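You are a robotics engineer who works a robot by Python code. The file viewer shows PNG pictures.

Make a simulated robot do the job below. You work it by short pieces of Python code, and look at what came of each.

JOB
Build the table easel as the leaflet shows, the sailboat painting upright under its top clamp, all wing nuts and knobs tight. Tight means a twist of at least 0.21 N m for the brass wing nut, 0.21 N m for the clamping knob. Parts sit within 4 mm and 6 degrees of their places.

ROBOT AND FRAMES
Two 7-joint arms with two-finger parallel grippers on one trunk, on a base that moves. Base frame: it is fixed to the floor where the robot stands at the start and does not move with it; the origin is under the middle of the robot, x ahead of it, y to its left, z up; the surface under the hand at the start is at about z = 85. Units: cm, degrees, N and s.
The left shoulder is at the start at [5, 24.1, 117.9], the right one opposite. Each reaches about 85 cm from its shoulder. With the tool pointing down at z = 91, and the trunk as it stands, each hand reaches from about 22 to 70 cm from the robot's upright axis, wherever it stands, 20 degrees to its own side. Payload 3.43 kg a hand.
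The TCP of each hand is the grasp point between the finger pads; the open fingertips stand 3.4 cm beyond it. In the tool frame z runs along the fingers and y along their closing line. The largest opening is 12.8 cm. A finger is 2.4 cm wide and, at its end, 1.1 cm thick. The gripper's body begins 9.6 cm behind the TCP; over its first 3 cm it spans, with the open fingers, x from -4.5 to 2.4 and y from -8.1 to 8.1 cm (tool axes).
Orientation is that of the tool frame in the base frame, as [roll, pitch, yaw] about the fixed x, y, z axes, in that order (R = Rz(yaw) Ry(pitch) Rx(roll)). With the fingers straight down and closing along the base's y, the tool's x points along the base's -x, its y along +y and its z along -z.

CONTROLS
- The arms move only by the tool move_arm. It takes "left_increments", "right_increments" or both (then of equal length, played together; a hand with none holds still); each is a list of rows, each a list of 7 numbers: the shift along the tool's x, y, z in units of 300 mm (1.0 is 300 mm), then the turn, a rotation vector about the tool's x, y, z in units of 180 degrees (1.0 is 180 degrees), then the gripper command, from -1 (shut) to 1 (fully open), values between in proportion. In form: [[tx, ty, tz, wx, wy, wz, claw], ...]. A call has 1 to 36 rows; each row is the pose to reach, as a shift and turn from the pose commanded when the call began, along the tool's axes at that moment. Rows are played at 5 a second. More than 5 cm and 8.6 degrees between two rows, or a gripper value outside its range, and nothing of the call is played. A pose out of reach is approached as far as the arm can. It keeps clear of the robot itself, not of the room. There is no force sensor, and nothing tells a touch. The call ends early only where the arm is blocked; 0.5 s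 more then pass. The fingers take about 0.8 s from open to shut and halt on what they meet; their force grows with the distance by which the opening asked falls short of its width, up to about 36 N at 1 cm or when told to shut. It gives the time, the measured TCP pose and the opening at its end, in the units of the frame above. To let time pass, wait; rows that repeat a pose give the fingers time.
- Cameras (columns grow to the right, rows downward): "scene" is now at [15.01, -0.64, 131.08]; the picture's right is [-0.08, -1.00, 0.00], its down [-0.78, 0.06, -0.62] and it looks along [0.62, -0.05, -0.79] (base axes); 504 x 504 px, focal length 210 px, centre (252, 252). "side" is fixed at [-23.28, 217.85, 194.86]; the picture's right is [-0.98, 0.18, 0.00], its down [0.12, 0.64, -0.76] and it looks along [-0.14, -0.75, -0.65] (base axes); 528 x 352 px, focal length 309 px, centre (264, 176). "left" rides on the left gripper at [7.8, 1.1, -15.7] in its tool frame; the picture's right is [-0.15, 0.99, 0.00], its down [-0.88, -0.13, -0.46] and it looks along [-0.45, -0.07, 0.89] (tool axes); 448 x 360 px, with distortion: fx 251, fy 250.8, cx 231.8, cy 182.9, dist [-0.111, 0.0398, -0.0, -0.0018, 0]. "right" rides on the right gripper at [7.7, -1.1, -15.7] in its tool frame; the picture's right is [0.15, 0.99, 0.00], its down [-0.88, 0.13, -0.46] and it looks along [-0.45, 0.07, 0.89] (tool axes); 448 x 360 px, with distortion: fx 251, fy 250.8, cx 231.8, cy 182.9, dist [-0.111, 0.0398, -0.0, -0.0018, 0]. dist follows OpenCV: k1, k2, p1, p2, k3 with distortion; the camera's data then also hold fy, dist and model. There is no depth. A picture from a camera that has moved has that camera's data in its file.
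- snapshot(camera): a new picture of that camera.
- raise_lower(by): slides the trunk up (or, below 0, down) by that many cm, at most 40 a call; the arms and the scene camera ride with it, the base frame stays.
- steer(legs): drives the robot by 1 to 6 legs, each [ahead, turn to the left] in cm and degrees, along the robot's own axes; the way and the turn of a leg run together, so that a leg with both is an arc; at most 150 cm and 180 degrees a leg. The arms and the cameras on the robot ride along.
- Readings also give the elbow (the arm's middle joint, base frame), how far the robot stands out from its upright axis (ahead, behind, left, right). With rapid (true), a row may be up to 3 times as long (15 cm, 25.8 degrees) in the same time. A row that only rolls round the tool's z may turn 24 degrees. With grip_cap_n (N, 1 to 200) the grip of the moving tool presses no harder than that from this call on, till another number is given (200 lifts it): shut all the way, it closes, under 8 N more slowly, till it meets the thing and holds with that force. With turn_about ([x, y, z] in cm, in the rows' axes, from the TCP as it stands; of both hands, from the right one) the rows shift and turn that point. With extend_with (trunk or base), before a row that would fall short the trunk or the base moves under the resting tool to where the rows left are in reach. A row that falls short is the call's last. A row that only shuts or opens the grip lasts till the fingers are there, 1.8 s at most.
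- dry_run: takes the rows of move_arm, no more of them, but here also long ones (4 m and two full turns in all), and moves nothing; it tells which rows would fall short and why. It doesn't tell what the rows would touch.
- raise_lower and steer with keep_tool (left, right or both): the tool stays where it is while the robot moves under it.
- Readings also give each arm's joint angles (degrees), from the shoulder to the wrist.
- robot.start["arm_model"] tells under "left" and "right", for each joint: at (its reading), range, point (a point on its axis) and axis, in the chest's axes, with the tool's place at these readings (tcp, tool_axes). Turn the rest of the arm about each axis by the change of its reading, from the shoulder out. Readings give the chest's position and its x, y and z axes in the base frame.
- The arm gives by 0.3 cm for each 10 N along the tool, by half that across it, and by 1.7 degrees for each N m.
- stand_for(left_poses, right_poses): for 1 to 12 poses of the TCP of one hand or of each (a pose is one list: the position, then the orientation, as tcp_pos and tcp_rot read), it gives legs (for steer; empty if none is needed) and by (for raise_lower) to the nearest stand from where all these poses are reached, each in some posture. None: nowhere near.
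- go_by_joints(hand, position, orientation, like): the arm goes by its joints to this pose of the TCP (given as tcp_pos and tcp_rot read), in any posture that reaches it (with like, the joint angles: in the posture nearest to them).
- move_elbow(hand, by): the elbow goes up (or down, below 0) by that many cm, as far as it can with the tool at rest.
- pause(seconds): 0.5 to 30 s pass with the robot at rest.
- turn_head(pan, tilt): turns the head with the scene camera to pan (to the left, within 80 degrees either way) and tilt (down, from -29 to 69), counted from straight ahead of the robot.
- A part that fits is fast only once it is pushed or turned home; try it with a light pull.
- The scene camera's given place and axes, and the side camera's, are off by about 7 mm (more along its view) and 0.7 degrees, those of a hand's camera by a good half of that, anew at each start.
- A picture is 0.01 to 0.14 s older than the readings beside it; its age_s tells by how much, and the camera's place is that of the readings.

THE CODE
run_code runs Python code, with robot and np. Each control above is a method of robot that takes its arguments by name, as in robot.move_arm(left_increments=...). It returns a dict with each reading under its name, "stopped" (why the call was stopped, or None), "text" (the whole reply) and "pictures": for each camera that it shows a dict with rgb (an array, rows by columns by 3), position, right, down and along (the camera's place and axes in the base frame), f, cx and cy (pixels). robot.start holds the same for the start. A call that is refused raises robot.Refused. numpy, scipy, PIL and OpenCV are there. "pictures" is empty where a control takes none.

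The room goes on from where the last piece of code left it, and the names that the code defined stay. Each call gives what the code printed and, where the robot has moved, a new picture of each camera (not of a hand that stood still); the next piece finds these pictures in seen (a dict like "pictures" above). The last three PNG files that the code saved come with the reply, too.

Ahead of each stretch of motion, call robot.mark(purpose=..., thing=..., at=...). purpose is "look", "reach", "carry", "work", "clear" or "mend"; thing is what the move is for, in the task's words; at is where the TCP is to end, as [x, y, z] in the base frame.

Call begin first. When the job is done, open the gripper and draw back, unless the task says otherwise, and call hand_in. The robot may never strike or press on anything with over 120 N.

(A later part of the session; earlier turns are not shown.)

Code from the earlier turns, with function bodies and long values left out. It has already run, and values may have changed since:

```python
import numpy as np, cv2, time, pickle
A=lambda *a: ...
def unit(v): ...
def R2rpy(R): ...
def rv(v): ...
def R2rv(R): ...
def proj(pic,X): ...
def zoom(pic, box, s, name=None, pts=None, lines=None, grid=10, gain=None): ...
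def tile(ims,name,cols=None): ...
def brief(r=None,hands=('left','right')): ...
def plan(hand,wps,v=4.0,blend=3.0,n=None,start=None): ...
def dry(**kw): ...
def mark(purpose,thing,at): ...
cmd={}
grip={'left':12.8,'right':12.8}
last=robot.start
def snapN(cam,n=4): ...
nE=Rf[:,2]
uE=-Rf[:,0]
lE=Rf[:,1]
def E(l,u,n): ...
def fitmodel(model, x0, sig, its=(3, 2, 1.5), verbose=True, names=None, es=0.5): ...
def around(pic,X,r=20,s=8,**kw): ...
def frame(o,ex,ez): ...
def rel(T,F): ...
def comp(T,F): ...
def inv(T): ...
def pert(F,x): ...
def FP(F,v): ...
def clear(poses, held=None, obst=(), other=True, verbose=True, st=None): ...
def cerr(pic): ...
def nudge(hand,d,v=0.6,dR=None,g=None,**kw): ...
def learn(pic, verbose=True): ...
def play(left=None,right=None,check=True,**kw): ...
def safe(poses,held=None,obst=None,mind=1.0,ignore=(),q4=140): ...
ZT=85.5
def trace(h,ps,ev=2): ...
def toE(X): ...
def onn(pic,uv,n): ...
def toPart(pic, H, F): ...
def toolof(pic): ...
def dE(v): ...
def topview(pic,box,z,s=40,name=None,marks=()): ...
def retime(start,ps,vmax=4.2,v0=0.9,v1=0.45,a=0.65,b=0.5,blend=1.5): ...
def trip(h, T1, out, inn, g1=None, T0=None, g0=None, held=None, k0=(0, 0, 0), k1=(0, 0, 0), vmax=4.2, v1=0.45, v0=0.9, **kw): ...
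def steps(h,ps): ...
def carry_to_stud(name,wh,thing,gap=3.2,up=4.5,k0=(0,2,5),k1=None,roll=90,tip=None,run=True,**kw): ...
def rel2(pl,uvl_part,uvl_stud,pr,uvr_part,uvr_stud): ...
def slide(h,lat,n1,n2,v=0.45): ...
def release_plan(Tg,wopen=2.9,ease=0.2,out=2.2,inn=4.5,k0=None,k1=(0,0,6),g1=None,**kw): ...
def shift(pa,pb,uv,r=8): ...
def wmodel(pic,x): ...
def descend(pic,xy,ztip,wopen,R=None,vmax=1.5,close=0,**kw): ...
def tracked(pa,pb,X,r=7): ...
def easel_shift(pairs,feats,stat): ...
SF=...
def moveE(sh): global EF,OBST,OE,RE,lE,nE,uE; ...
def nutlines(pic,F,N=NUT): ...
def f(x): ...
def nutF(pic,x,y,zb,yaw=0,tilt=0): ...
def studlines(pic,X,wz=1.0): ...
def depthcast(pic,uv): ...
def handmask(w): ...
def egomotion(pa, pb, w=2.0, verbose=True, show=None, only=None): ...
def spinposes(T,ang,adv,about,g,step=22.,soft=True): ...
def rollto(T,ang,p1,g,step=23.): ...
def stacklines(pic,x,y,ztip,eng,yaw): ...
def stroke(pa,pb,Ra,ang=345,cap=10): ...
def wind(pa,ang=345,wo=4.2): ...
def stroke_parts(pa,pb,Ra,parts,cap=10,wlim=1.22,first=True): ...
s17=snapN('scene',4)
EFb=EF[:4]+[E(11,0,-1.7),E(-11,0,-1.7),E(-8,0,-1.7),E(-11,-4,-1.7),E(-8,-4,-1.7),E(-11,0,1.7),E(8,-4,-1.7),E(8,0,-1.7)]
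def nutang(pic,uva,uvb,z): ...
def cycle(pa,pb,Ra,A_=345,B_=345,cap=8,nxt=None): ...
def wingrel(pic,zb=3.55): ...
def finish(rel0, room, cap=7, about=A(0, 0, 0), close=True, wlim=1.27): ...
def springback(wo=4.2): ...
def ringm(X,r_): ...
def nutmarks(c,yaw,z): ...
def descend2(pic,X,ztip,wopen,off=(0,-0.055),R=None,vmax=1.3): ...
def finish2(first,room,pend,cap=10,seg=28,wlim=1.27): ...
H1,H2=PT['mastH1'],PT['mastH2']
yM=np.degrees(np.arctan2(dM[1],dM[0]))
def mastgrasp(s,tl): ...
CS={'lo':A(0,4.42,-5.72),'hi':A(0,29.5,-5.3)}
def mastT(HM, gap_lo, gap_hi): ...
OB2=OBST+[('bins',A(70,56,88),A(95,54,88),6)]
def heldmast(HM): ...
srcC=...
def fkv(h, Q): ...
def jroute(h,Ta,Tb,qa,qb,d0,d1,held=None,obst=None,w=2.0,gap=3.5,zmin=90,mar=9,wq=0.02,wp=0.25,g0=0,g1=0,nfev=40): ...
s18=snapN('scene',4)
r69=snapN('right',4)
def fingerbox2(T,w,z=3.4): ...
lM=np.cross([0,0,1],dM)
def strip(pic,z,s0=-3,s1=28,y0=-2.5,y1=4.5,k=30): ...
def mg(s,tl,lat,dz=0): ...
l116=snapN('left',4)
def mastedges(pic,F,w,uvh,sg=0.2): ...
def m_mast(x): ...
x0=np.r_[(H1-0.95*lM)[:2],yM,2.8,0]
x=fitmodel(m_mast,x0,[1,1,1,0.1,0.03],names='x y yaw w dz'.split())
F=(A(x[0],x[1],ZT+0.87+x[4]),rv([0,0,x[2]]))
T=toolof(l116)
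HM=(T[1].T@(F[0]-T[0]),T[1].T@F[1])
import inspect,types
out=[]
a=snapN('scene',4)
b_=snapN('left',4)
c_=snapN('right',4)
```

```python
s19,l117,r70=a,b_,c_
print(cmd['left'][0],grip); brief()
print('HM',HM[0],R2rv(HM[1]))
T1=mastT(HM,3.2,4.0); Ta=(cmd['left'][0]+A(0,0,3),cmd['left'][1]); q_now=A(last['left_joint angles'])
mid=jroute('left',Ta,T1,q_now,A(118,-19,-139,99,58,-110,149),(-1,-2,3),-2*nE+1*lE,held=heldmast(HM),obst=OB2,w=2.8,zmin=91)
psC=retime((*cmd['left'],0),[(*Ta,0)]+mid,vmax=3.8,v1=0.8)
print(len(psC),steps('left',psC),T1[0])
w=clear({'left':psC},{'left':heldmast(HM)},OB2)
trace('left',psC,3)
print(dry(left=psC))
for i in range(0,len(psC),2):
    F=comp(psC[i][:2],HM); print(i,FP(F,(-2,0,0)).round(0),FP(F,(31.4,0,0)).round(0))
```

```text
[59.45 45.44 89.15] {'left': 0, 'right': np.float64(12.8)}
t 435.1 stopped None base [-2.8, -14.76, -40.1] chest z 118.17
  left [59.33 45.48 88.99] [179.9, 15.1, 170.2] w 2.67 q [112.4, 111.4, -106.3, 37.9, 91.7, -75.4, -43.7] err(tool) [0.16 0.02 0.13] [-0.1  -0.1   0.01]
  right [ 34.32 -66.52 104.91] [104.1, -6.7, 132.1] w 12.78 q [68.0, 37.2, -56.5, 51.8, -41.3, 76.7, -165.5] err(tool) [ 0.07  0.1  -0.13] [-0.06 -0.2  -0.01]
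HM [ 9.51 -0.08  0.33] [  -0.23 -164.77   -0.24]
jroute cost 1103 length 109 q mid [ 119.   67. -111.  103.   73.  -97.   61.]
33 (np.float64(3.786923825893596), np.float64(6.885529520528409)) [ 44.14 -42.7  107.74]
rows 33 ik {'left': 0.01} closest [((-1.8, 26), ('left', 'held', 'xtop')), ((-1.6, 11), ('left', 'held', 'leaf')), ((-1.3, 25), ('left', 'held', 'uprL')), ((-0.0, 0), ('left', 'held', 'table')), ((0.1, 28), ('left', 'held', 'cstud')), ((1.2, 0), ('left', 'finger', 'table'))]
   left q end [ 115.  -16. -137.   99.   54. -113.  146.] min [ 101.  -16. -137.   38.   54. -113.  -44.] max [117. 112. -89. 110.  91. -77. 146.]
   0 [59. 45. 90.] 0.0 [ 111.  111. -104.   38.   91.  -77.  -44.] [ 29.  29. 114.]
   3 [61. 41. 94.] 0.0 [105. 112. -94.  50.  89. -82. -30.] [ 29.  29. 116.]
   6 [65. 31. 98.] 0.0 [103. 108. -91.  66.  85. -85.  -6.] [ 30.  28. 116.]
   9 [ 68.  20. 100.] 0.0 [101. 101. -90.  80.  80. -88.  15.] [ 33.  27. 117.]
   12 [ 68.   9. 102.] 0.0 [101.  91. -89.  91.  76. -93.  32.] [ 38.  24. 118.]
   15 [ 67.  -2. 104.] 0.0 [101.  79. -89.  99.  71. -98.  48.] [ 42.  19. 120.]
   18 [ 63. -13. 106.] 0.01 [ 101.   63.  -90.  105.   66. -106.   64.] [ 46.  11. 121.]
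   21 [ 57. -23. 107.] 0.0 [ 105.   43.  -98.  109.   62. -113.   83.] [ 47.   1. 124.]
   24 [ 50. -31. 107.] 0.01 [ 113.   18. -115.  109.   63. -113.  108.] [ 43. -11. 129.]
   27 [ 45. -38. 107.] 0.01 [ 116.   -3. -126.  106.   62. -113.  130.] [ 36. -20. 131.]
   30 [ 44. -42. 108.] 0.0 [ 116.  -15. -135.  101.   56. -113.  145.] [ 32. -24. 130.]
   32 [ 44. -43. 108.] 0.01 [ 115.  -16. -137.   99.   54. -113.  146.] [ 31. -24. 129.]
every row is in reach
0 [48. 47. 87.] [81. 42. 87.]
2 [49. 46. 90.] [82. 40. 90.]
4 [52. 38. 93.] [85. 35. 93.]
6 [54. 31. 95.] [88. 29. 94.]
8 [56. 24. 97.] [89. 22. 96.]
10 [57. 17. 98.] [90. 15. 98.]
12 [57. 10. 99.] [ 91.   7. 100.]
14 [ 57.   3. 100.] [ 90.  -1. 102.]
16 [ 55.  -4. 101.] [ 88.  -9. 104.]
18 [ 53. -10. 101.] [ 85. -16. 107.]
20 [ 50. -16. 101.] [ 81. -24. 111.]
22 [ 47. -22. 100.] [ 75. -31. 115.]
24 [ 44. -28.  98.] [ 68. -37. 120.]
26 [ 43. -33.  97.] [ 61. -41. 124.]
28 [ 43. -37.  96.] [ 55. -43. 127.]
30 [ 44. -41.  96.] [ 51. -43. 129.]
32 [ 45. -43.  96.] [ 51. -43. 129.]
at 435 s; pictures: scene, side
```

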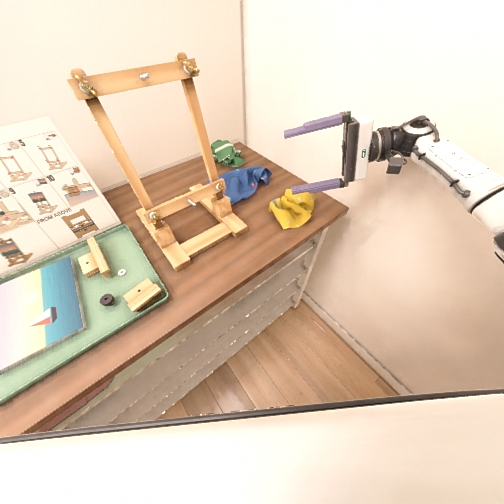

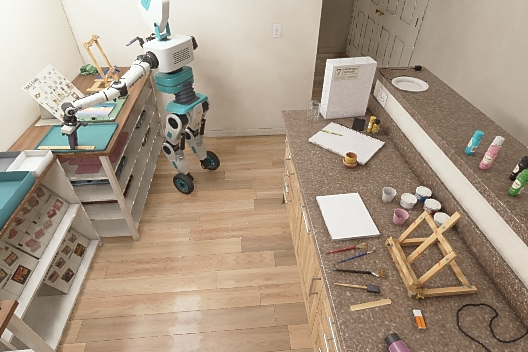

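```python
srcD=srcC[srcC.index('def jroute'):].replace("nfev=40):","nfev=40,x0=None):").replace("r=least_squares(f,np.zeros(21),max_nfev=nfev,x_scale=10.)","r=least_squares(f,np.zeros(21) if x0 is None else x0,max_nfev=nfev,x_scale=10.); globals()['JX']=(r.cost,r.x)")
exec(srcD)
print([ (o[0],np.round(o[1]),np.round(o[2]),o[3]) for o in OB2 if o[0]=='leaf'][:12])
t0=time.time(); res=[]
rng=np.random.default_rng(1)
starts=[np.tile(A(0,0,0,25,0,0,0),3),np.tile(A(-15,0,0,25,0,0,0),3),np.tile(A(0,0,0,20,30,0,0),3),np.tile(A(0,0,0,20,-30,0,0),3),np.tile(A(0,0,0,20,0,0,30),3),np.tile(A(0,0,0,20,0,0,-30),3)]
for x0 in starts:
    mid=jroute('left',Ta,T1,q_now,A(118,-19,-139,99,58,-110,149),(-1,-2,3),-2*nE+1*lE,held=heldmast(HM),obst=OB2,w=2.8,zmin=91,x0=x0,nfev=30)
    res.append((JX[0],JX[1],mid)); print(time.time()-t0)
    if time.time()-t0>40: break
```

```text
[('leaf', array([ 91.,  12., 112.]), array([76., 13., 86.]), 1), ('leaf', array([ 90.,   1., 112.]), array([76.,  3., 86.]), 1), ('leaf', array([ 90.,  -9., 112.]), array([75., -8., 86.]), 1), ('leaf', array([ 89., -20., 112.]), array([ 74., -19.,  86.]), 1), ('leaf', array([ 88., -30., 112.]), array([ 73., -29.,  86.]), 1)]
jroute cost 390 length 104 q mid [ 136.   96. -130.  136.   58.  -97.   70.]
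5.728252410888672
jroute cost 380 length 105 q mid [ 141.  100. -137.  135.   54.  -96.   64.]
9.280823230743408
jroute cost 250 length 99 q mid [ 124.   72. -124.  136.   62. -101.   96.]
13.667302131652832
jroute cost 1197 length 117 q mid [ 116.   58. -105.  102.   75.  -98.   59.]
17.800899982452393
jroute cost 652 length 117 q mid [ 123.   50. -132.  118.   70.  -91.   98.]
22.38889718055725
jroute cost 235 length 96 q mid [ 135.   80. -121.  135.   64. -104.   88.]
27.034793853759766
at 435 s; pictures: none, as the robot has not moved
```

```python
res.sort(key=lambda r:r[0]); cands=[]
for c0,x0,_ in res[:2]:
    mid=jroute('left',Ta,T1,q_now,A(118,-19,-139,99,58,-110,149),(-1,-2,3),-2*nE+1*lE,held=heldmast(HM),obst=OB2,w=2.8,zmin=91,x0=x0,nfev=60)
    ps=retime((*cmd['left'],0),[(*Ta,0)]+mid,vmax=3.8,v1=0.8); cands.append(ps)
    print(len(ps),steps('left',ps))
    w=clear({'left':ps},{'left':heldmast(HM)},OB2)
    trace('left',ps,3)
    print(dry(left=ps))
    for i in range(0,len(ps),3):
        F=comp(ps[i][:2],HM); print(i,FP(F,(-2,0,0)).round(0),FP(F,(31.4,0,0)).round(0),end=' | ')
    print()
```

```text
jroute cost 235 length 96 q mid [ 135.   80. -121.  135.   64. -104.   88.]
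30 (np.float64(3.7787638756229573), np.float64(6.73828204611011))
rows 30 ik {'left': 0.02} closest [((-0.0, 0), ('left', 'held', 'table')), ((1.2, 0), ('left', 'finger', 'table')), ((1.2, 29), ('left', 'held', 'cstud')), ((3.0, 24), ('left', 'held', 'nutTL')), ((3.9, 24), ('left', 'held', 'stud')), ((4.4, 29), ('left', 'held', 'xlow'))]
   left q end [ 117.  -18. -139.   98.   57. -110.  148.] min [  99.  -18. -139.   38.   57. -113.  -44.] max [132. 126. -82. 136.  91. -77. 153.]
   0 [59. 45. 90.] 0.0 [ 111.  111. -104.   38.   91.  -77.  -44.] [ 29.  29. 114.]
   3 [61. 41. 95.] 0.0 [106. 116. -93.  56.  89. -81. -31.] [ 26.  30. 115.]
   6 [60. 30. 99.] 0.0 [103. 124. -87.  89.  84. -81.  -4.] [ 22.  31. 115.]
   9 [ 59.  20. 102.] 0.01 [100. 124. -85. 116.  73. -83.  28.] [ 22.  31. 115.]
   12 [ 58.   8. 104.] 0.01 [ 99. 112. -84. 129.  65. -91.  56.] [ 28.  29. 117.]
   15 [ 57.  -3. 107.] 0.01 [  99.   91.  -83.  134.   62. -103.   78.] [ 38.  23. 119.]
   18 [ 53. -13. 110.] 0.0 [ 119.   64. -104.  136.   64. -113.  103.] [ 44.  13. 125.]
   21 [ 47. -22. 113.] 0.0 [ 132.   28. -120.  134.   72. -113.  136.] [ 42.  -3. 136.]
   24 [ 43. -32. 111.] 0.0 [ 128.   -2. -127.  122.   69. -113.  153.] [ 34. -17. 136.]
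   27 [ 43. -41. 108.] 0.0 [ 119.  -16. -136.  103.   59. -111.  150.] [ 30. -24. 131.]
   29 [ 44. -43. 108.] 0.0 [ 117.  -18. -139.   98.   57. -110.  148.] [ 30. -25. 130.]
every row is in reach
0 [48. 47. 87.] [81. 42. 87.] | 3 [50. 42. 91.] [83. 37. 93.] | 6 [50. 32. 95.] [83. 28. 99.] | 9 [48. 20. 97.] [ 81.  19. 104.] | 12 [48.  8. 98.] [ 80.   9. 108.] | 15 [ 48.  -3. 100.] [ 78.  -2. 113.] | 18 [ 45. -13. 102.] [ 74. -12. 120.] | 21 [ 42. -22. 102.] [ 64. -21. 128.] | 24 [ 41. -32. 100.] [ 55. -32. 130.] | 27 [ 43. -41.  97.] [ 51. -42. 129.] | 
jroute cost 249 length 99 q mid [ 124.   73. -125.  135.   61.  -99.   97.]
31 (np.float64(3.7727448297915758), np.float64(6.590962969973214))
rows 31 ik {'left': 0.02} closest [((-0.1, 0), ('left', 'held', 'table')), ((1.2, 0), ('left', 'finger', 'table')), ((1.2, 30), ('left', 'held', 'cstud')), ((2.9, 24), ('left', 'held', 'nutTL')), ((3.3, 10), ('left', 'held', 'leaf')), ((3.9, 24), ('left', 'held', 'stud'))]
   left q end [ 117.  -18. -139.   99.   57. -110.  148.] min [  97.  -18. -139.   38.   57. -113.  -44.] max [117. 127. -89. 136.  91. -77. 160.]
   0 [59. 45. 90.] 0.0 [ 111.  111. -104.   38.   91.  -77.  -44.] [ 29.  29. 114.]
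   3 [60. 40. 95.] 0.01 [105. 117. -93.  57.  88. -81. -30.] [ 26.  30. 115.]
   6 [59. 30. 98.] 0.0 [101. 126. -89.  93.  82. -81.  -2.] [ 21.  31. 115.]
   9 [57. 19. 99.] 0.01 [ 99. 125. -90. 119.  70. -82.  30.] [ 22.  31. 116.]
   12 [56.  8. 99.] 0.01 [ 98. 111. -93. 132.  61. -88.  58.] [ 29.  29. 117.]
   15 [ 55.  -4. 100.] 0.01 [ 97.  88. -95. 135.  57. -99.  83.] [ 39.  22. 118.]
   18 [ 51. -14. 102.] 0.01 [ 101.   60. -101.  136.   58. -113.  109.] [ 46.   9. 121.]
   21 [ 44. -22. 103.] 0.0 [ 115.   25. -118.  135.   70. -113.  143.] [ 44.  -8. 130.]
   24 [ 38. -32. 103.] 0.0 [ 117.   -6. -125.  124.   70. -113.  160.] [ 35. -21. 131.]
   27 [ 42. -41. 106.] 0.0 [ 117.  -17. -135.  104.   60. -111.  152.] [ 30. -24. 130.]
   30 [ 44. -43. 108.] 0.02 [ 117.  -18. -139.   99.   57. -110.  148.] [ 30. -25. 130.]
every row is in reach
0 [48. 47. 87.] [81. 42. 87.] | 3 [49. 42. 91.] [82. 37. 92.] | 6 [48. 31. 94.] [81. 27. 97.] | 9 [46. 20. 95.] [ 79.  18. 100.] | 12 [46.  8. 94.] [ 79.   7. 101.] | 15 [46. -3. 94.] [ 77.  -4. 104.] | 18 [ 43. -13.  94.] [ 72. -14. 109.] | 21 [ 37. -22.  93.] [ 63. -23. 115.] | 24 [ 34. -31.  92.] [ 53. -33. 120.] | 27 [ 41. -41.  95.] [ 51. -42. 127.] | 30 [ 45. -43.  96.] [ 51. -43. 129.] |
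at 435 s; pictures: scene, side
```

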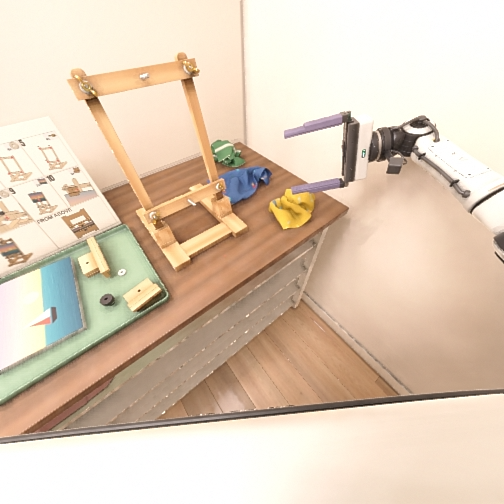

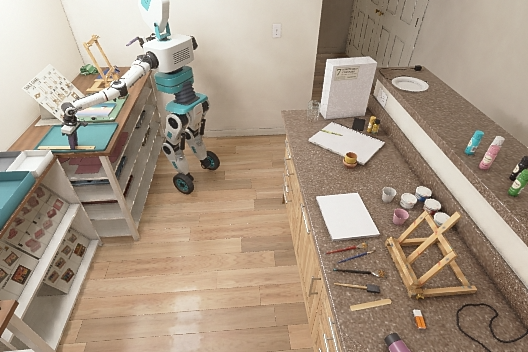

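```python
ps=cands[0]
mark('carry','mast',T1[0])
play(left=ps[:3],check=False)
pa=snapN('left',2); d=shift(l117,pa,(206.4,27.6),10); print('hole shift',d)
if np.linalg.norm(np.ravel(d)[:2])<3:
    ps2=retime((*cmd['left'],0),ps[3:],vmax=3.8,v1=0.8)
    safe({'left':ps2[:-3]},{'left':heldmast(HM)},OB2,1.5)
    play(left=ps2)
l118=snapN('left',4); r71=snapN('right',4); s20=snapN('scene',4)
tile([zoom(l118,(0,0,448,360),2,grid=0),zoom(r71,(0,0,448,360),2,grid=0)],'b.png',2); time.sleep(0.3)
```

```text
t 436.2 stopped None base [-2.8, -14.76, -40.1] chest z 118.16
  left [59.72 43.98 92.86] [-179.5, 15.9, 170.5] w 2.67 q [106.2, 113.2, -95.9, 45.4, 89.2, -79.7, -38.2] err(tool) [0.15 0.1  0.04] [-0.4   0.02 -0.2 ]
shots [('left', 217)]
hole shift [-0.05  0.32]
rows 26 ik {'left': 0.01} closest [((2.9, 23), ('left', 'held', 'nutTL')), ((3.1, 0), ('left', 'held', 'table')), ((3.4, 25), ('left', 'held', 'cstud')), ((3.8, 23), ('left', 'held', 'stud')), ((4.5, 0), ('left', 'finger', 'table')), ((4.5, 22), ('left', 'held', 'xtop'))]
   left q end [ 121.  -14. -134.  107.   61. -112.  151.] min [  99.  -14. -134.   48.   60. -113.  -37.] max [132. 126. -82. 136.  89. -80. 153.]
t 442.4 stopped None base [-2.8, -14.76, -40.1] chest z 117.89
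  left [ 44.05 -42.67 107.55] [0.3, 86.1, -5.6] w 2.67 q [114.9, -15.5, -136.4, 98.7, 53.4, -113.2, 146.0] err(tool) [ 0.18  0.02 -0.11] [ 0.    0.2  -0.15]
shots [('left', 218)]
shots [('right', 219)]
shots [('scene', 220)]
at 442 s; pictures: scene, left, side, b.png
```

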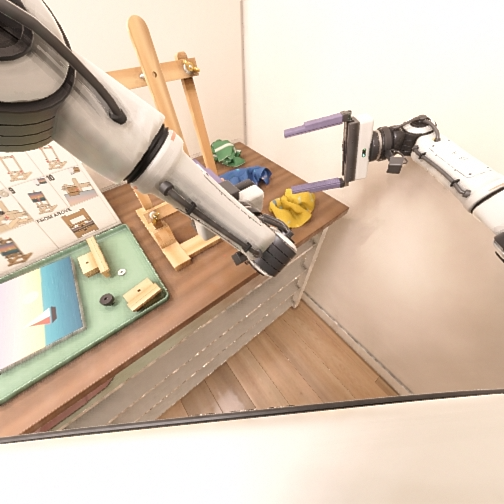

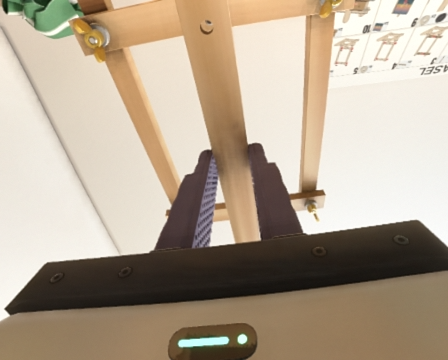

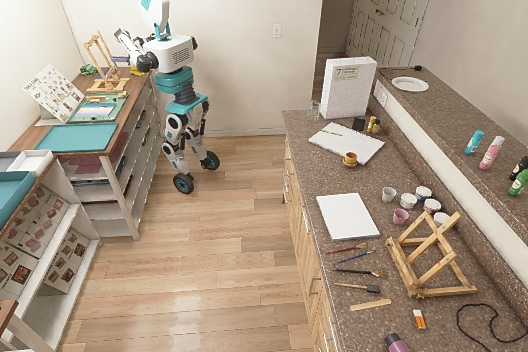

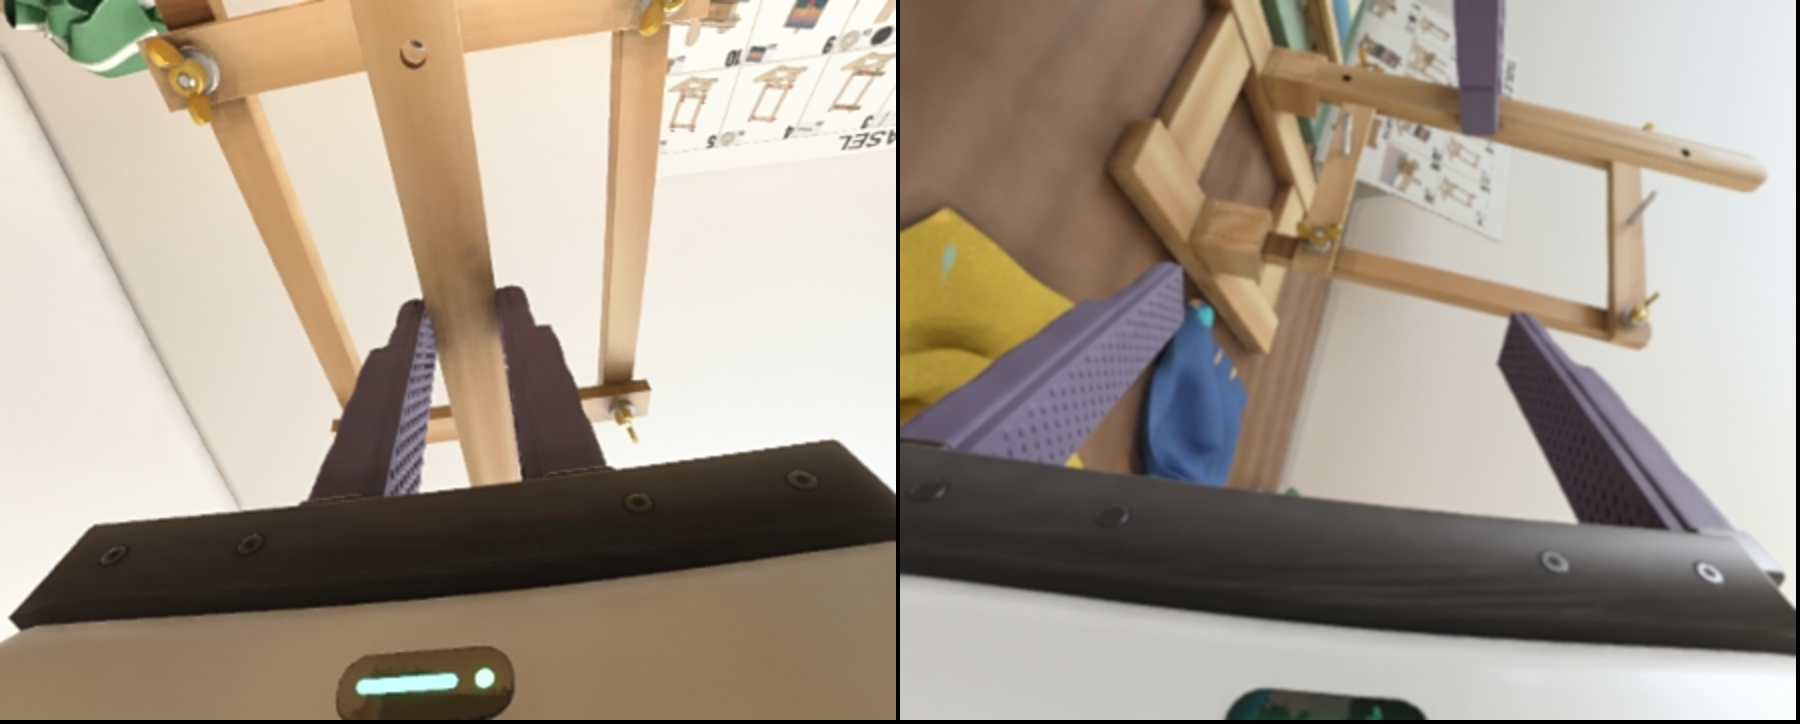

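```python
learn(l118)
F=comp(toolof(l118),HM); hl=F[0]; hh=FP(F,(25,0,0)); print('holes in E',toE(hl),toE(hh),CS)
def ringp(pic,c,ex,ey,r):
    a=np.linspace(0,2*np.pi,30); return proj(pic,c+r*(np.cos(a)[:,None]*ex+np.sin(a)[:,None]*ey))
def holemarks(pic,F,x,st):
    c=FP(F,(x,0,0)); X=E(*CS[st])
    return [ringp(pic,c,F[1][:,0],F[1][:,1],.36),ringp(pic,X,lE,uE,.2),ringp(pic,X+3.8*nE,lE,uE,.3)]
ims=[]
for pic,x,st,r,s in ((l118,0,'lo',14,20),(r71,0,'lo',28,10),(r71,25,'hi',28,10),(s20,25,'hi',28,10)):
    c=proj(pic,(FP(F,(x,0,0))+E(*CS[st]))/2); box=(c[0]-r,c[1]-r,c[0]+r,c[1]+r)
    ims+= [zoom(pic,box,s,grid=5),zoom(pic,box,s,grid=5,lines=holemarks(pic,F,x,st))]
tile([ims[0],ims[2],ims[4],ims[1],ims[3],ims[5]],'a.png',3); tile(ims[6:],'b.png',2); time.sleep(0.3)
```

```text
learn [-0.    0.01 -0.   -0.01  0.   -0.  ] err now [-0.02  0.02 -0.04] [-0.09  0.3  -0.17]
holes in E [-0.    4.36 -8.99] [ 0.08 29.36 -9.23] {'lo': array([ 0.  ,  4.42, -5.72]), 'hi': array([ 0. , 29.5, -5.3])}
at 442 s; pictures: a.png, b.png
```

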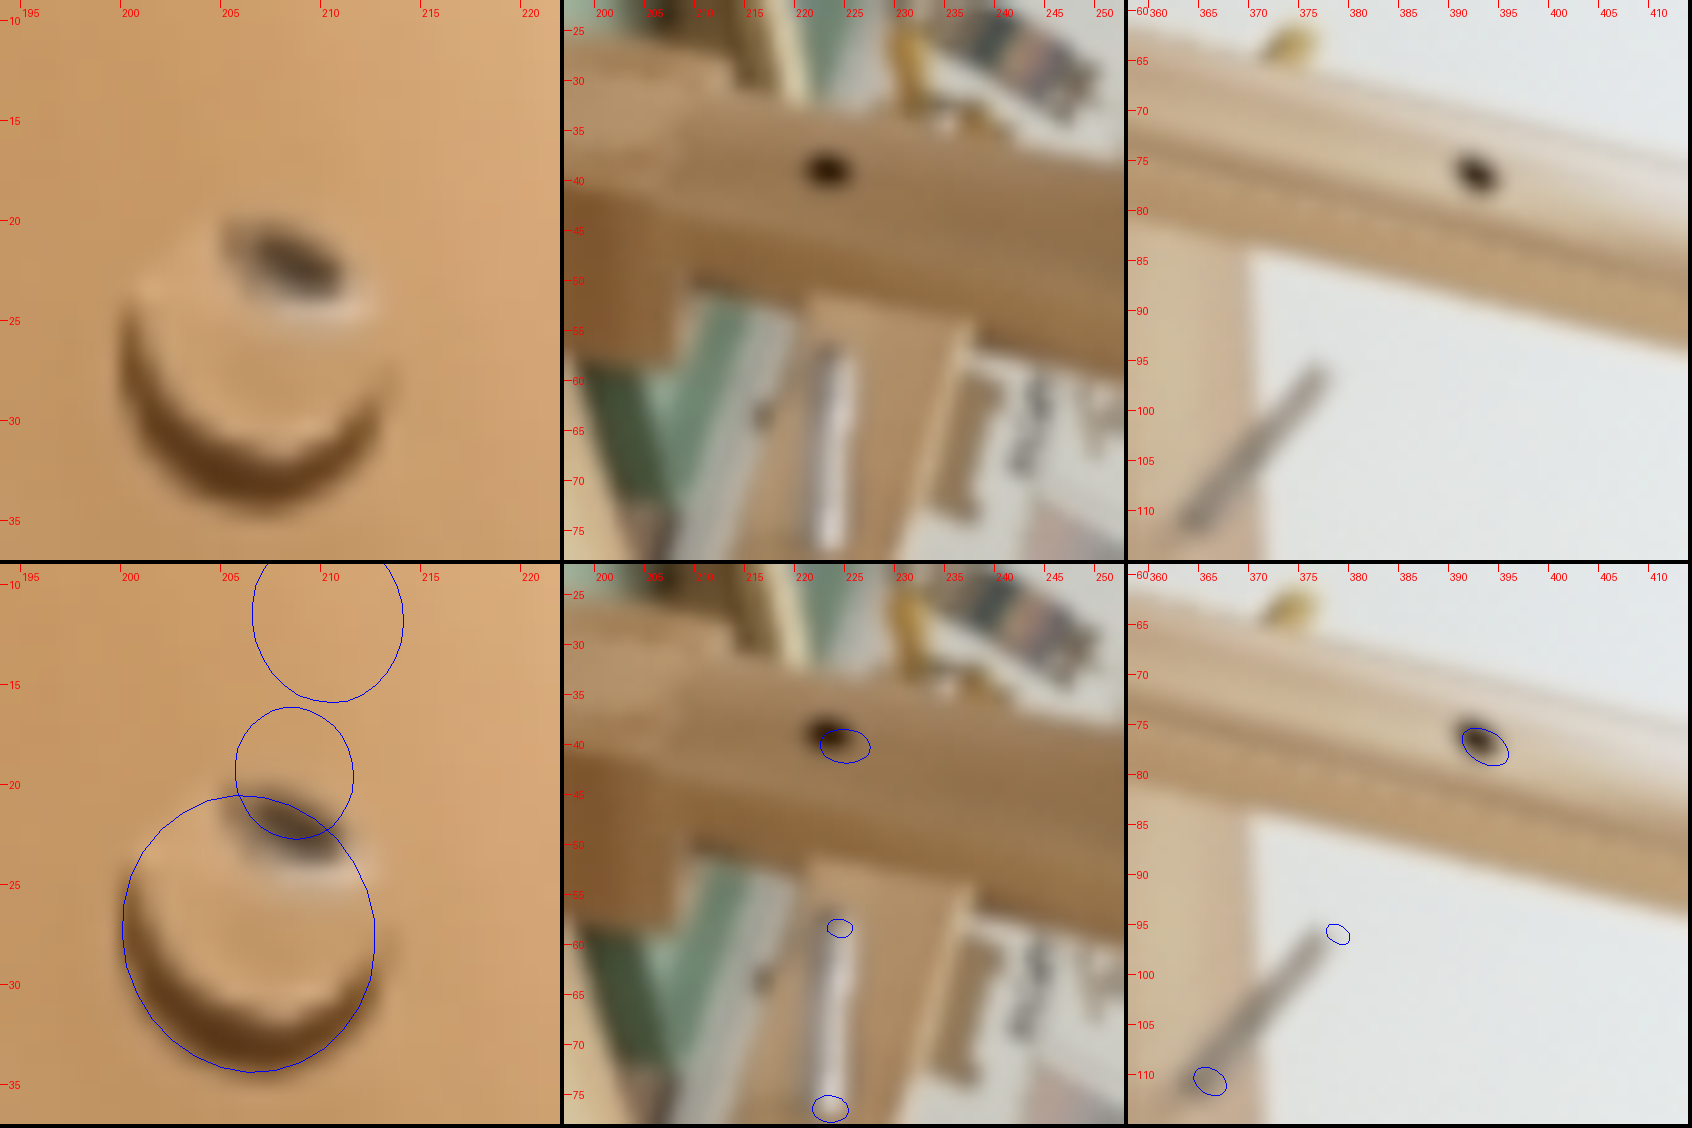

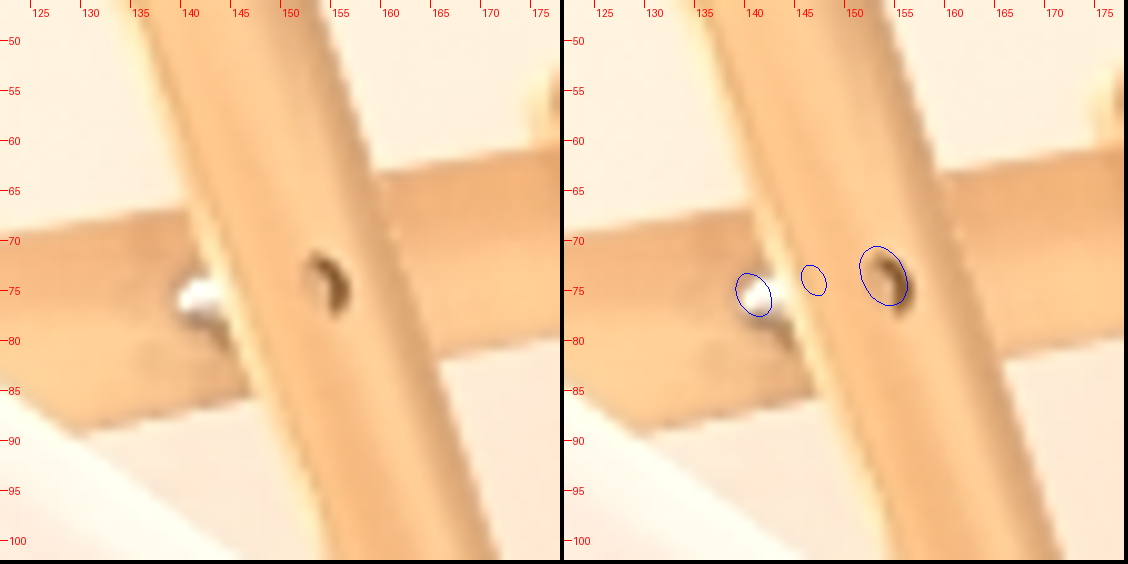

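```python
mark('carry','mast',cmd['left'][0]+dE(A(0,0.11,2.05)))
nudge('left',dE(A(0,0.11,2.05)),v=0.8)
l119=snapN('left',4); r72=snapN('right',4); s21=snapN('scene',4)
def mastlook(pl,pr,ps_,name='a.png'):
    F=comp(toolof(pl),HM); print('holes in E',toE(F[0]),toE(FP(F,(25,0,0))),'err',cerr(pl))
    ims=[]
    for pic,x,st,r,s in ((pl,0,'lo',12,18),(pr,0,'lo',22,10),(pr,25,'hi',22,10),(ps_,25,'hi',14,15)):
        c=proj(pic,(FP(F,(x,0,0))+E(*CS[st]))/2); box=(c[0]-r,c[1]-r,c[0]+r,c[1]+r)
        ims+= [zoom(pic,box,s,grid=5),zoom(pic,box,s,grid=5,lines=holemarks(pic,F,x,st))]
    tile(ims[::2]+ims[1::2],name,4); time.sleep(0.3); return F
F=mastlook(l119,r72,s21)
```

```text
t 443.8 stopped None base [-2.79, -14.76, -40.1] chest z 117.78
  left [ 46.04 -42.91 107.2 ] [5.1, 85.9, -0.8] w 2.67 q [112.6, -12.3, -136.6, 97.2, 48.5, -112.7, 143.2] err(tool) [ 0.21 -0.02 -0.13] [0.01 0.02 0.2 ]
shots [('left', 221)]
shots [('right', 222)]
shots [('scene', 223)]
holes in E [ 0.07  4.43 -6.97] [-0.03 29.43 -7.34] err (array([-0.11,  0.02, -0.07]), array([-0.08,  0.01,  0.27]))
at 444 s; pictures: scene, left, side, a.png
```

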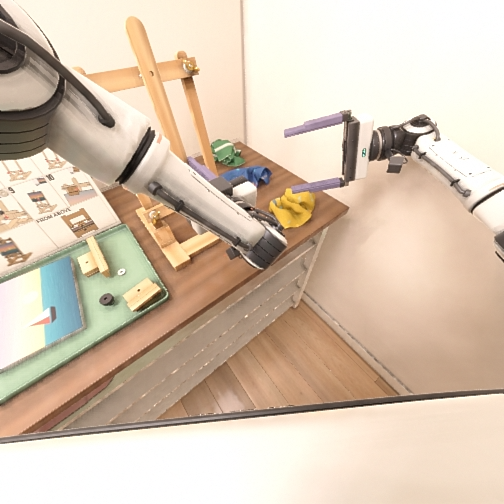

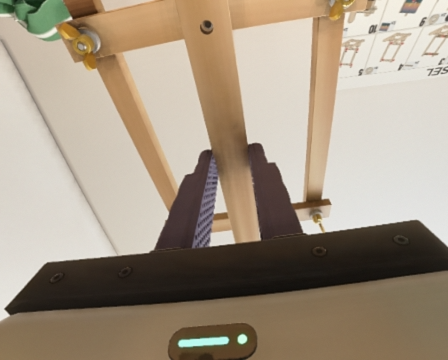

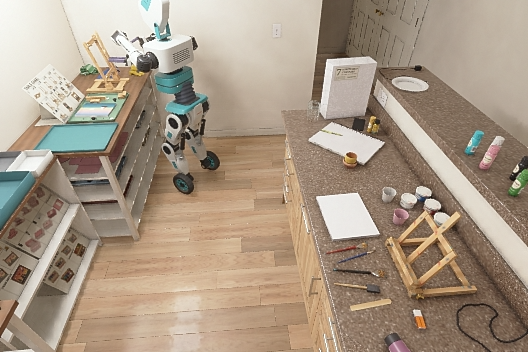

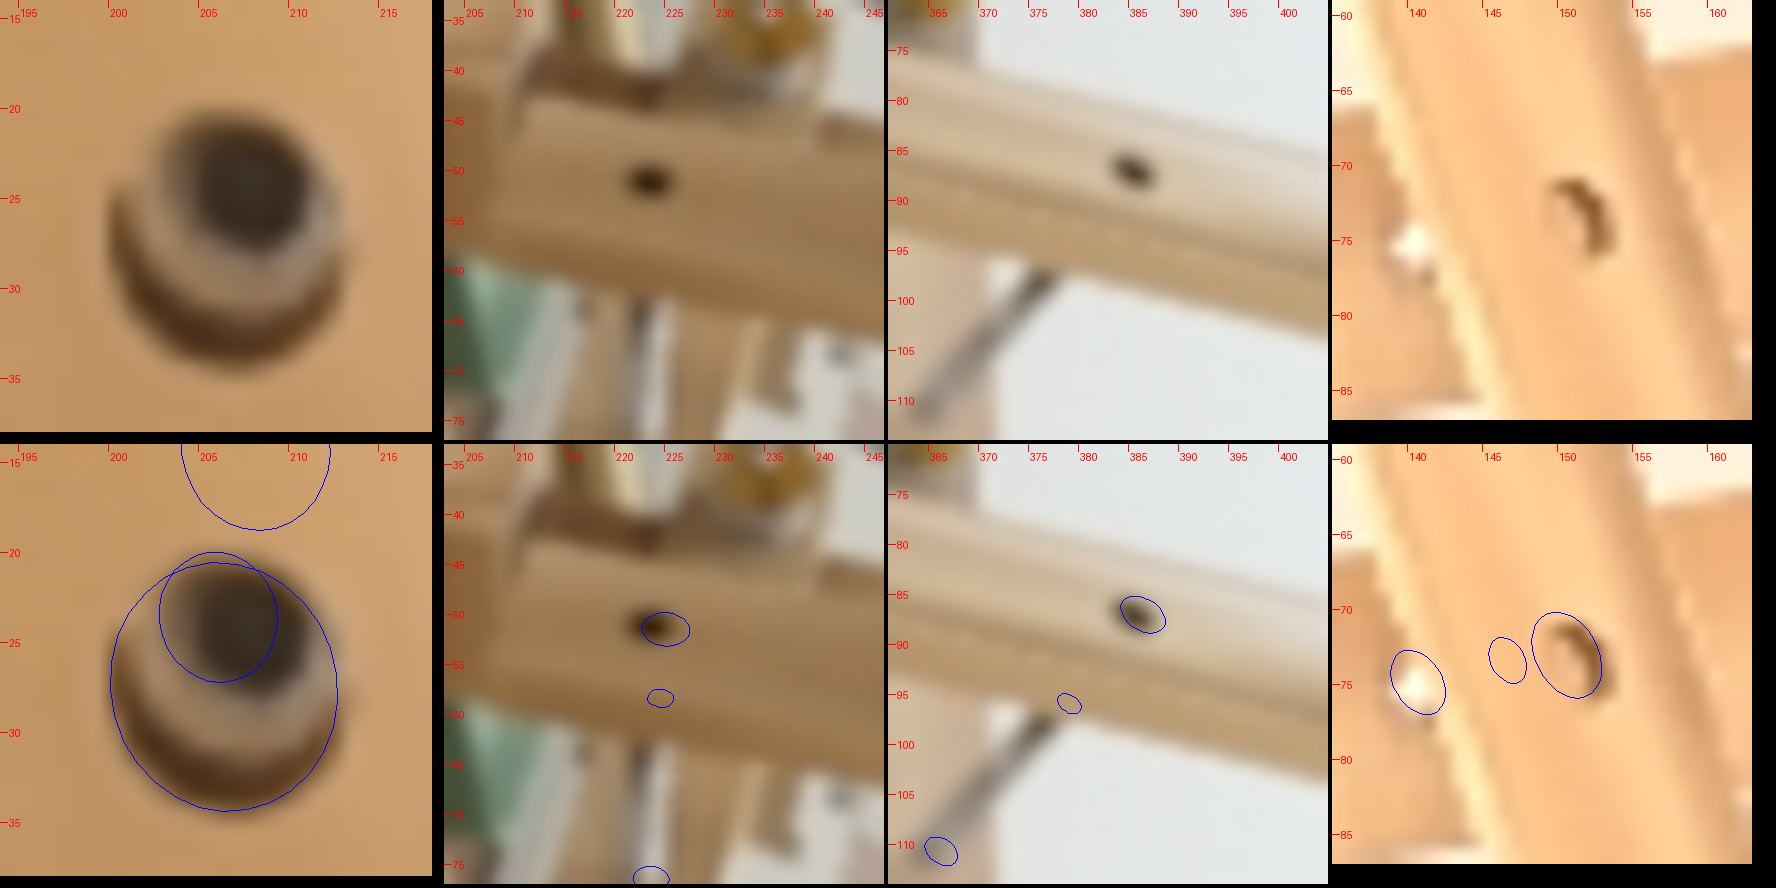

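```python
nudge('left',dE(A(0,0.05,0.92)),v=0.4)
l120=snapN('left',4); r73=snapN('right',4); s22=snapN('scene',4)
F=mastlook(l120,r73,s22)
x=egomotion(l119,l120,2.7)
```

```text
t 444.9 stopped None base [-2.79, -14.76, -40.1] chest z 117.79
  left [ 47.07 -42.99 107.14] [5.4, 85.9, -0.7] w 2.67 q [112.5, -11.5, -137.4, 96.7, 47.7, -111.6, 142.9] err(tool) [ 0.13  0.01 -0.  ] [0.21 0.02 0.21]
shots [('left', 224)]
shots [('right', 225)]
shots [('scene', 226)]
holes in E [ 0.25  4.68 -5.96] [ 0.12 29.67 -6.38] err (array([0.02, 0.19, 0.1 ]), array([ 0.03, -0.11,  0.3 ]))
ego [ 0.14  0.11  0.92  0.04 -0.05  0.01] sd [0.01 0.01 0.01 0.02 0.02 0.01] n 71 med 0.09 readings [ 0.04  0.17  1.02  0.11 -0.12  0.03]
at 445 s; pictures: scene, left, side, a.png
```

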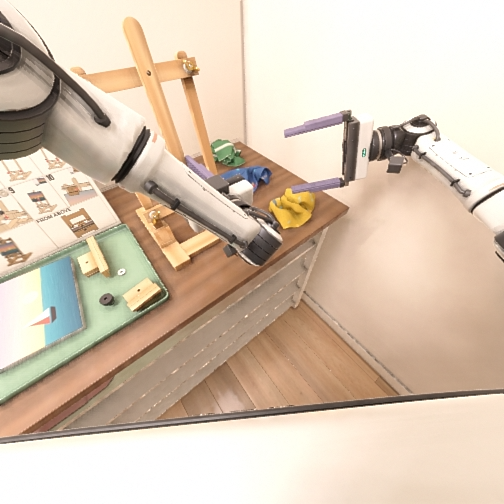

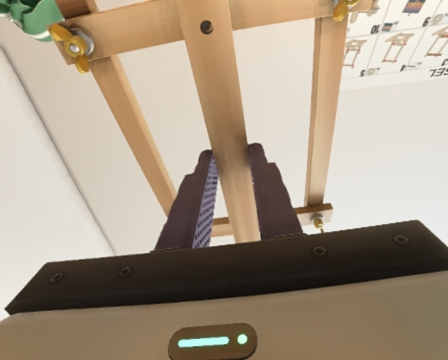

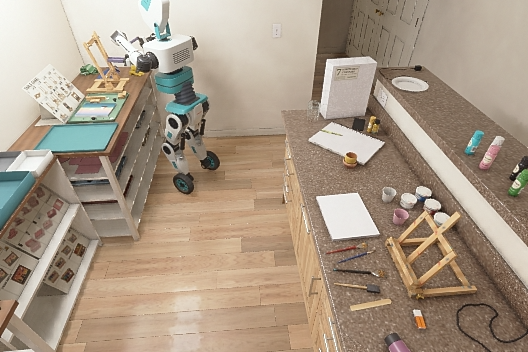

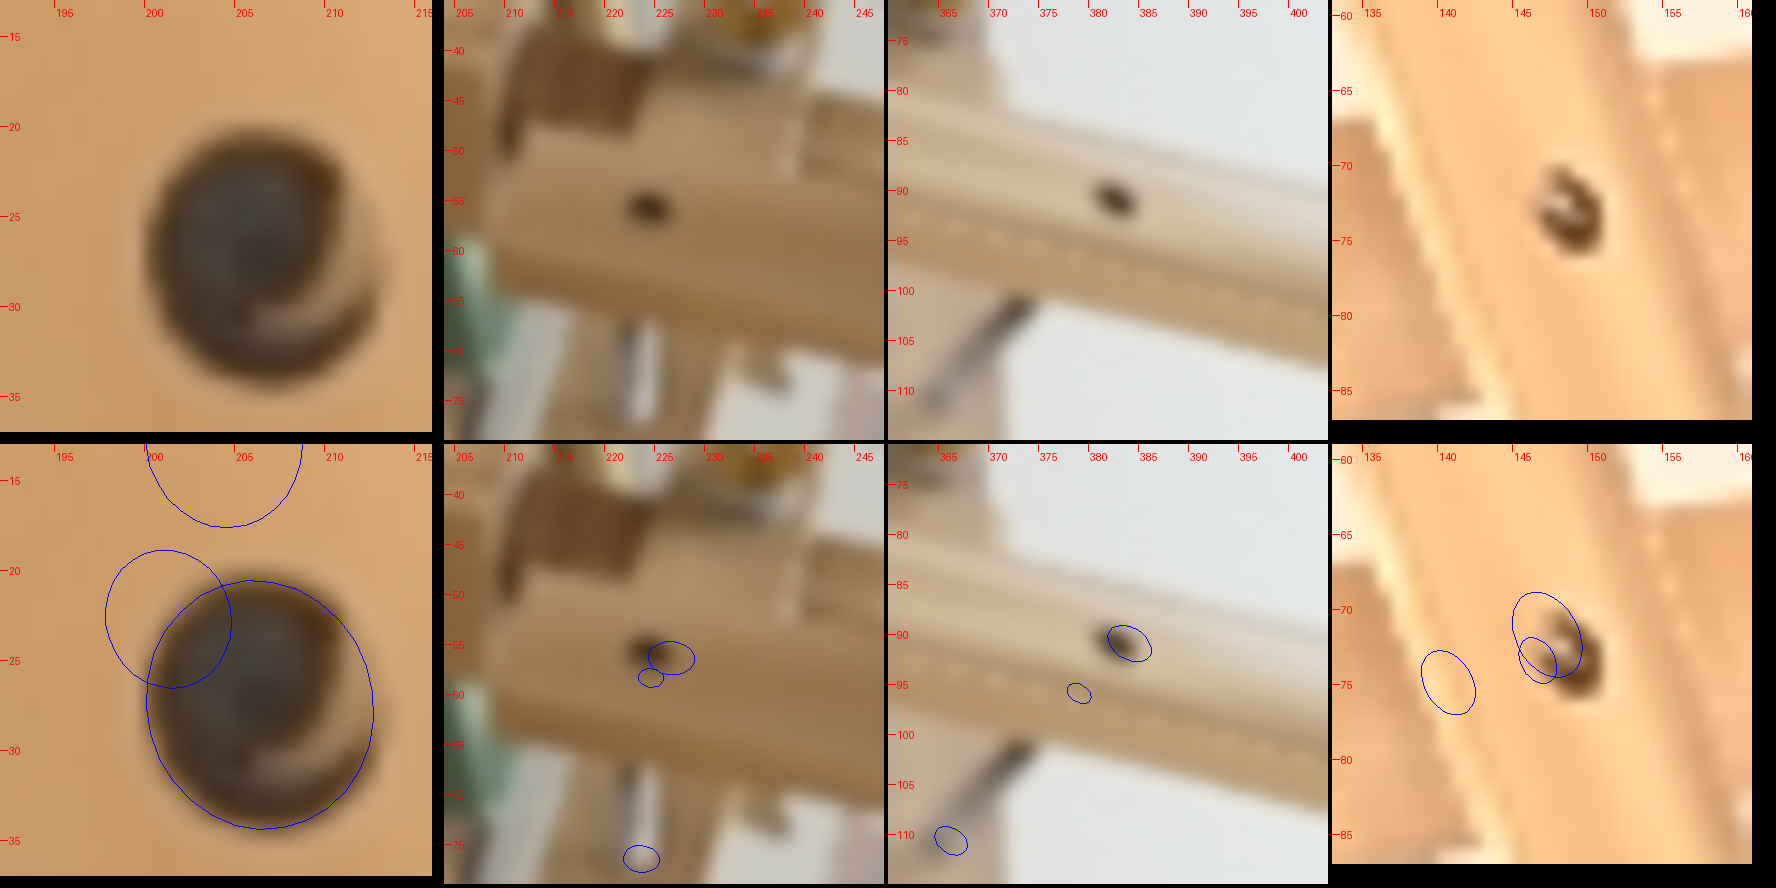

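```python
nudge('left',dE(A(-0.03,-0.02,0.72)),v=0.35)
l121=snapN('left',4); r74=snapN('right',4); s23=snapN('scene',4)
F=mastlook(l121,r74,s23)
x=egomotion(l120,l121,2.7)
def easelchk(ra,rb):
    print('TR nut',shift(ra,rb,(370,156),8),'xtop',shift(ra,rb,(362,112),8),'LR',shift(ra,rb,(210,119),8),'foot',shift(ra,rb,(120,70),10),'wall/leaf',shift(ra,rb,(285,110),10))
easelchk(r71,r74)
```

```text
t 446.0 stopped None base [-2.79, -14.76, -40.1] chest z 117.79
  left [ 47.81 -43.11 107.01] [5.0, 85.8, -0.9] w 2.67 q [112.2, -11.0, -138.0, 96.0, 46.9, -110.7, 142.7] err(tool) [ 0.1  -0.    0.05] [ 0.01 -0.08  0.2 ]
shots [('left', 227)]
shots [('right', 228)]
shots [('scene', 229)]
holes in E [ 0.03  4.56 -5.19] [-0.08 29.55 -5.6 ] err (array([ 0.03,  0.  , -0.01]), array([ 0.07, -0.08,  0.26]))
ego [ 0.25 -0.07  0.75 -0.06 -0.09 -0.04] sd [0.01 0.01 0.01 0.01 0.03 0.02] n 66 med 0.08 readings [ 0.33 -0.22  0.71  0.04  0.04 -0.04]
TR nut [ 0.27 -0.13] xtop [ 0.52 -0.24] LR [ 0.13 -0.04] foot [0.06 0.4 ] wall/leaf [0.09 0.03]
at 446 s; pictures: scene, left, side, a.png
```

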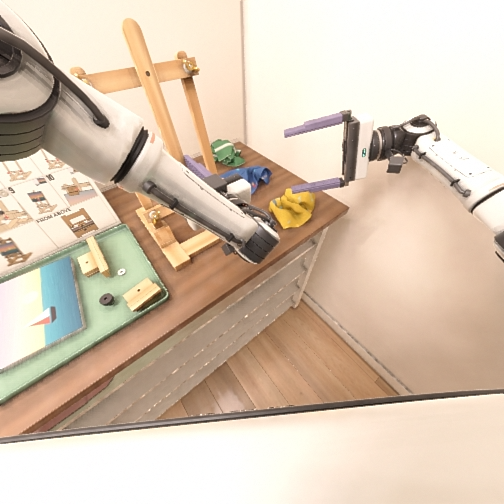

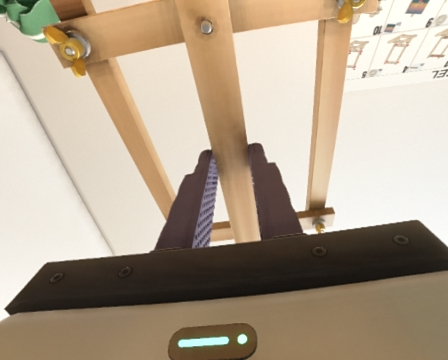

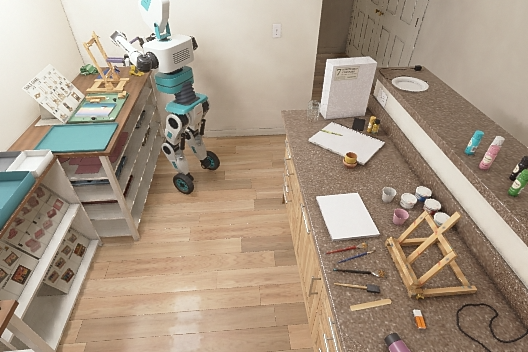

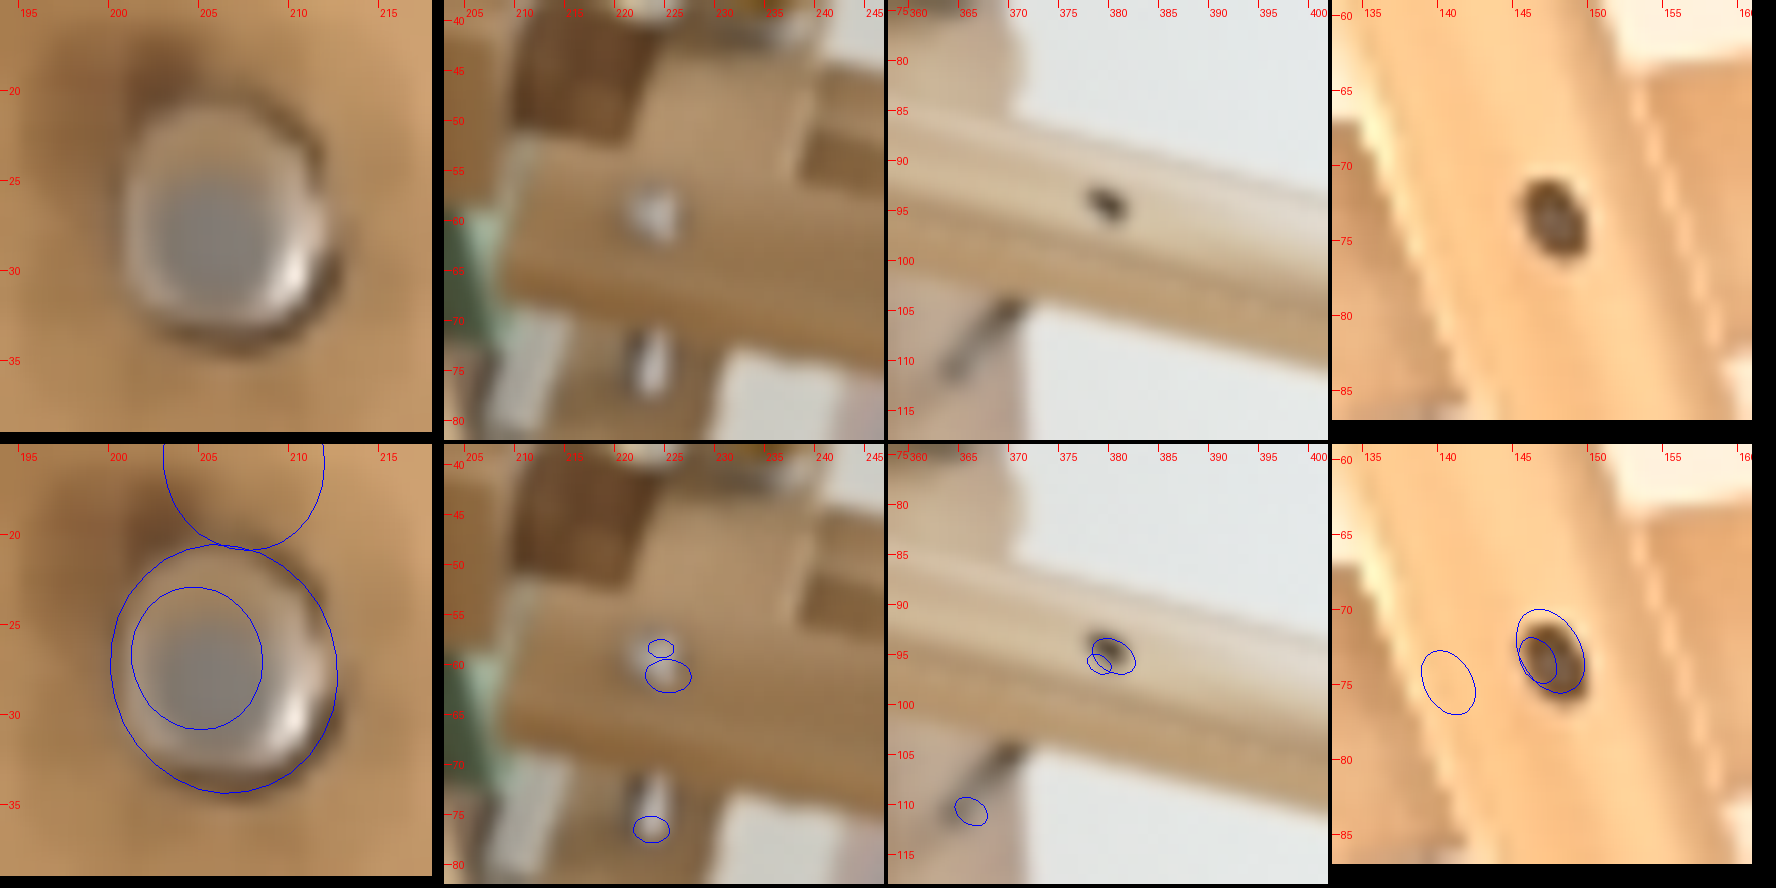

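```python
def mastmove(F,dlo,dhi):
    a=F[0]+dE(A(dlo)); b=FP(F,(25,0,0))+dE(A(dhi)); x0=F[1][:,0]; x1=unit(b-a); w=np.cross(x0,x1); Rd=rv(np.degrees(w))
    p,R=cmd['left']; return a+Rd@(p-F[0]),Rd@R
Tn=mastmove(F,(0,-0.04,2.2),(0,-0.04,2.98))
mark('work','mast',Tn[0])
play(left=plan('left',[(Tn[0],Tn[1],0)],v=0.55))
l122=snapN('left',4); r75=snapN('right',4); s24=snapN('scene',4)
F=mastlook(l122,r75,s24)
x=egomotion(l121,l122,2.7); easelchk(r71,r75)
tile([zoom(r75,(180,10,448,170),6,grid=0)],'b.png'); time.sleep(0.3)
```

```text
t 447.9 stopped None base [-2.79, -14.76, -40.1] chest z 117.79
  left [ 50.21 -43.32 106.62] [5.3, 87.7, -0.7] w 2.67 q [111.9, -8.4, -138.8, 94.3, 45.2, -106.6, 141.2] err(tool) [0.02 0.04 0.02] [0.11 0.02 0.04]
shots [('left', 230)]
shots [('right', 231)]
shots [('scene', 232)]
holes in E [ 0.04  4.54 -2.95] [-0.02 29.54 -2.53] err (array([0.1 , 0.03, 0.01]), array([0.12, 0.03, 0.12]))
ego [ 0.63  0.02  2.49  0.08  1.76 -0.2 ] sd [0.01 0.01 0.01 0.02 0.02 0.01] n 61 med 0.16 readings [ 0.63  0.02  2.47  0.05  1.9  -0.14]
TR nut [ 0.78 -0.32] xtop [14.33  3.15] LR [ 0.48 -0.33] foot [0.9  1.04] wall/leaf [108.83  20.85]
at 448 s; pictures: scene, left, side, a.png, b.png
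```

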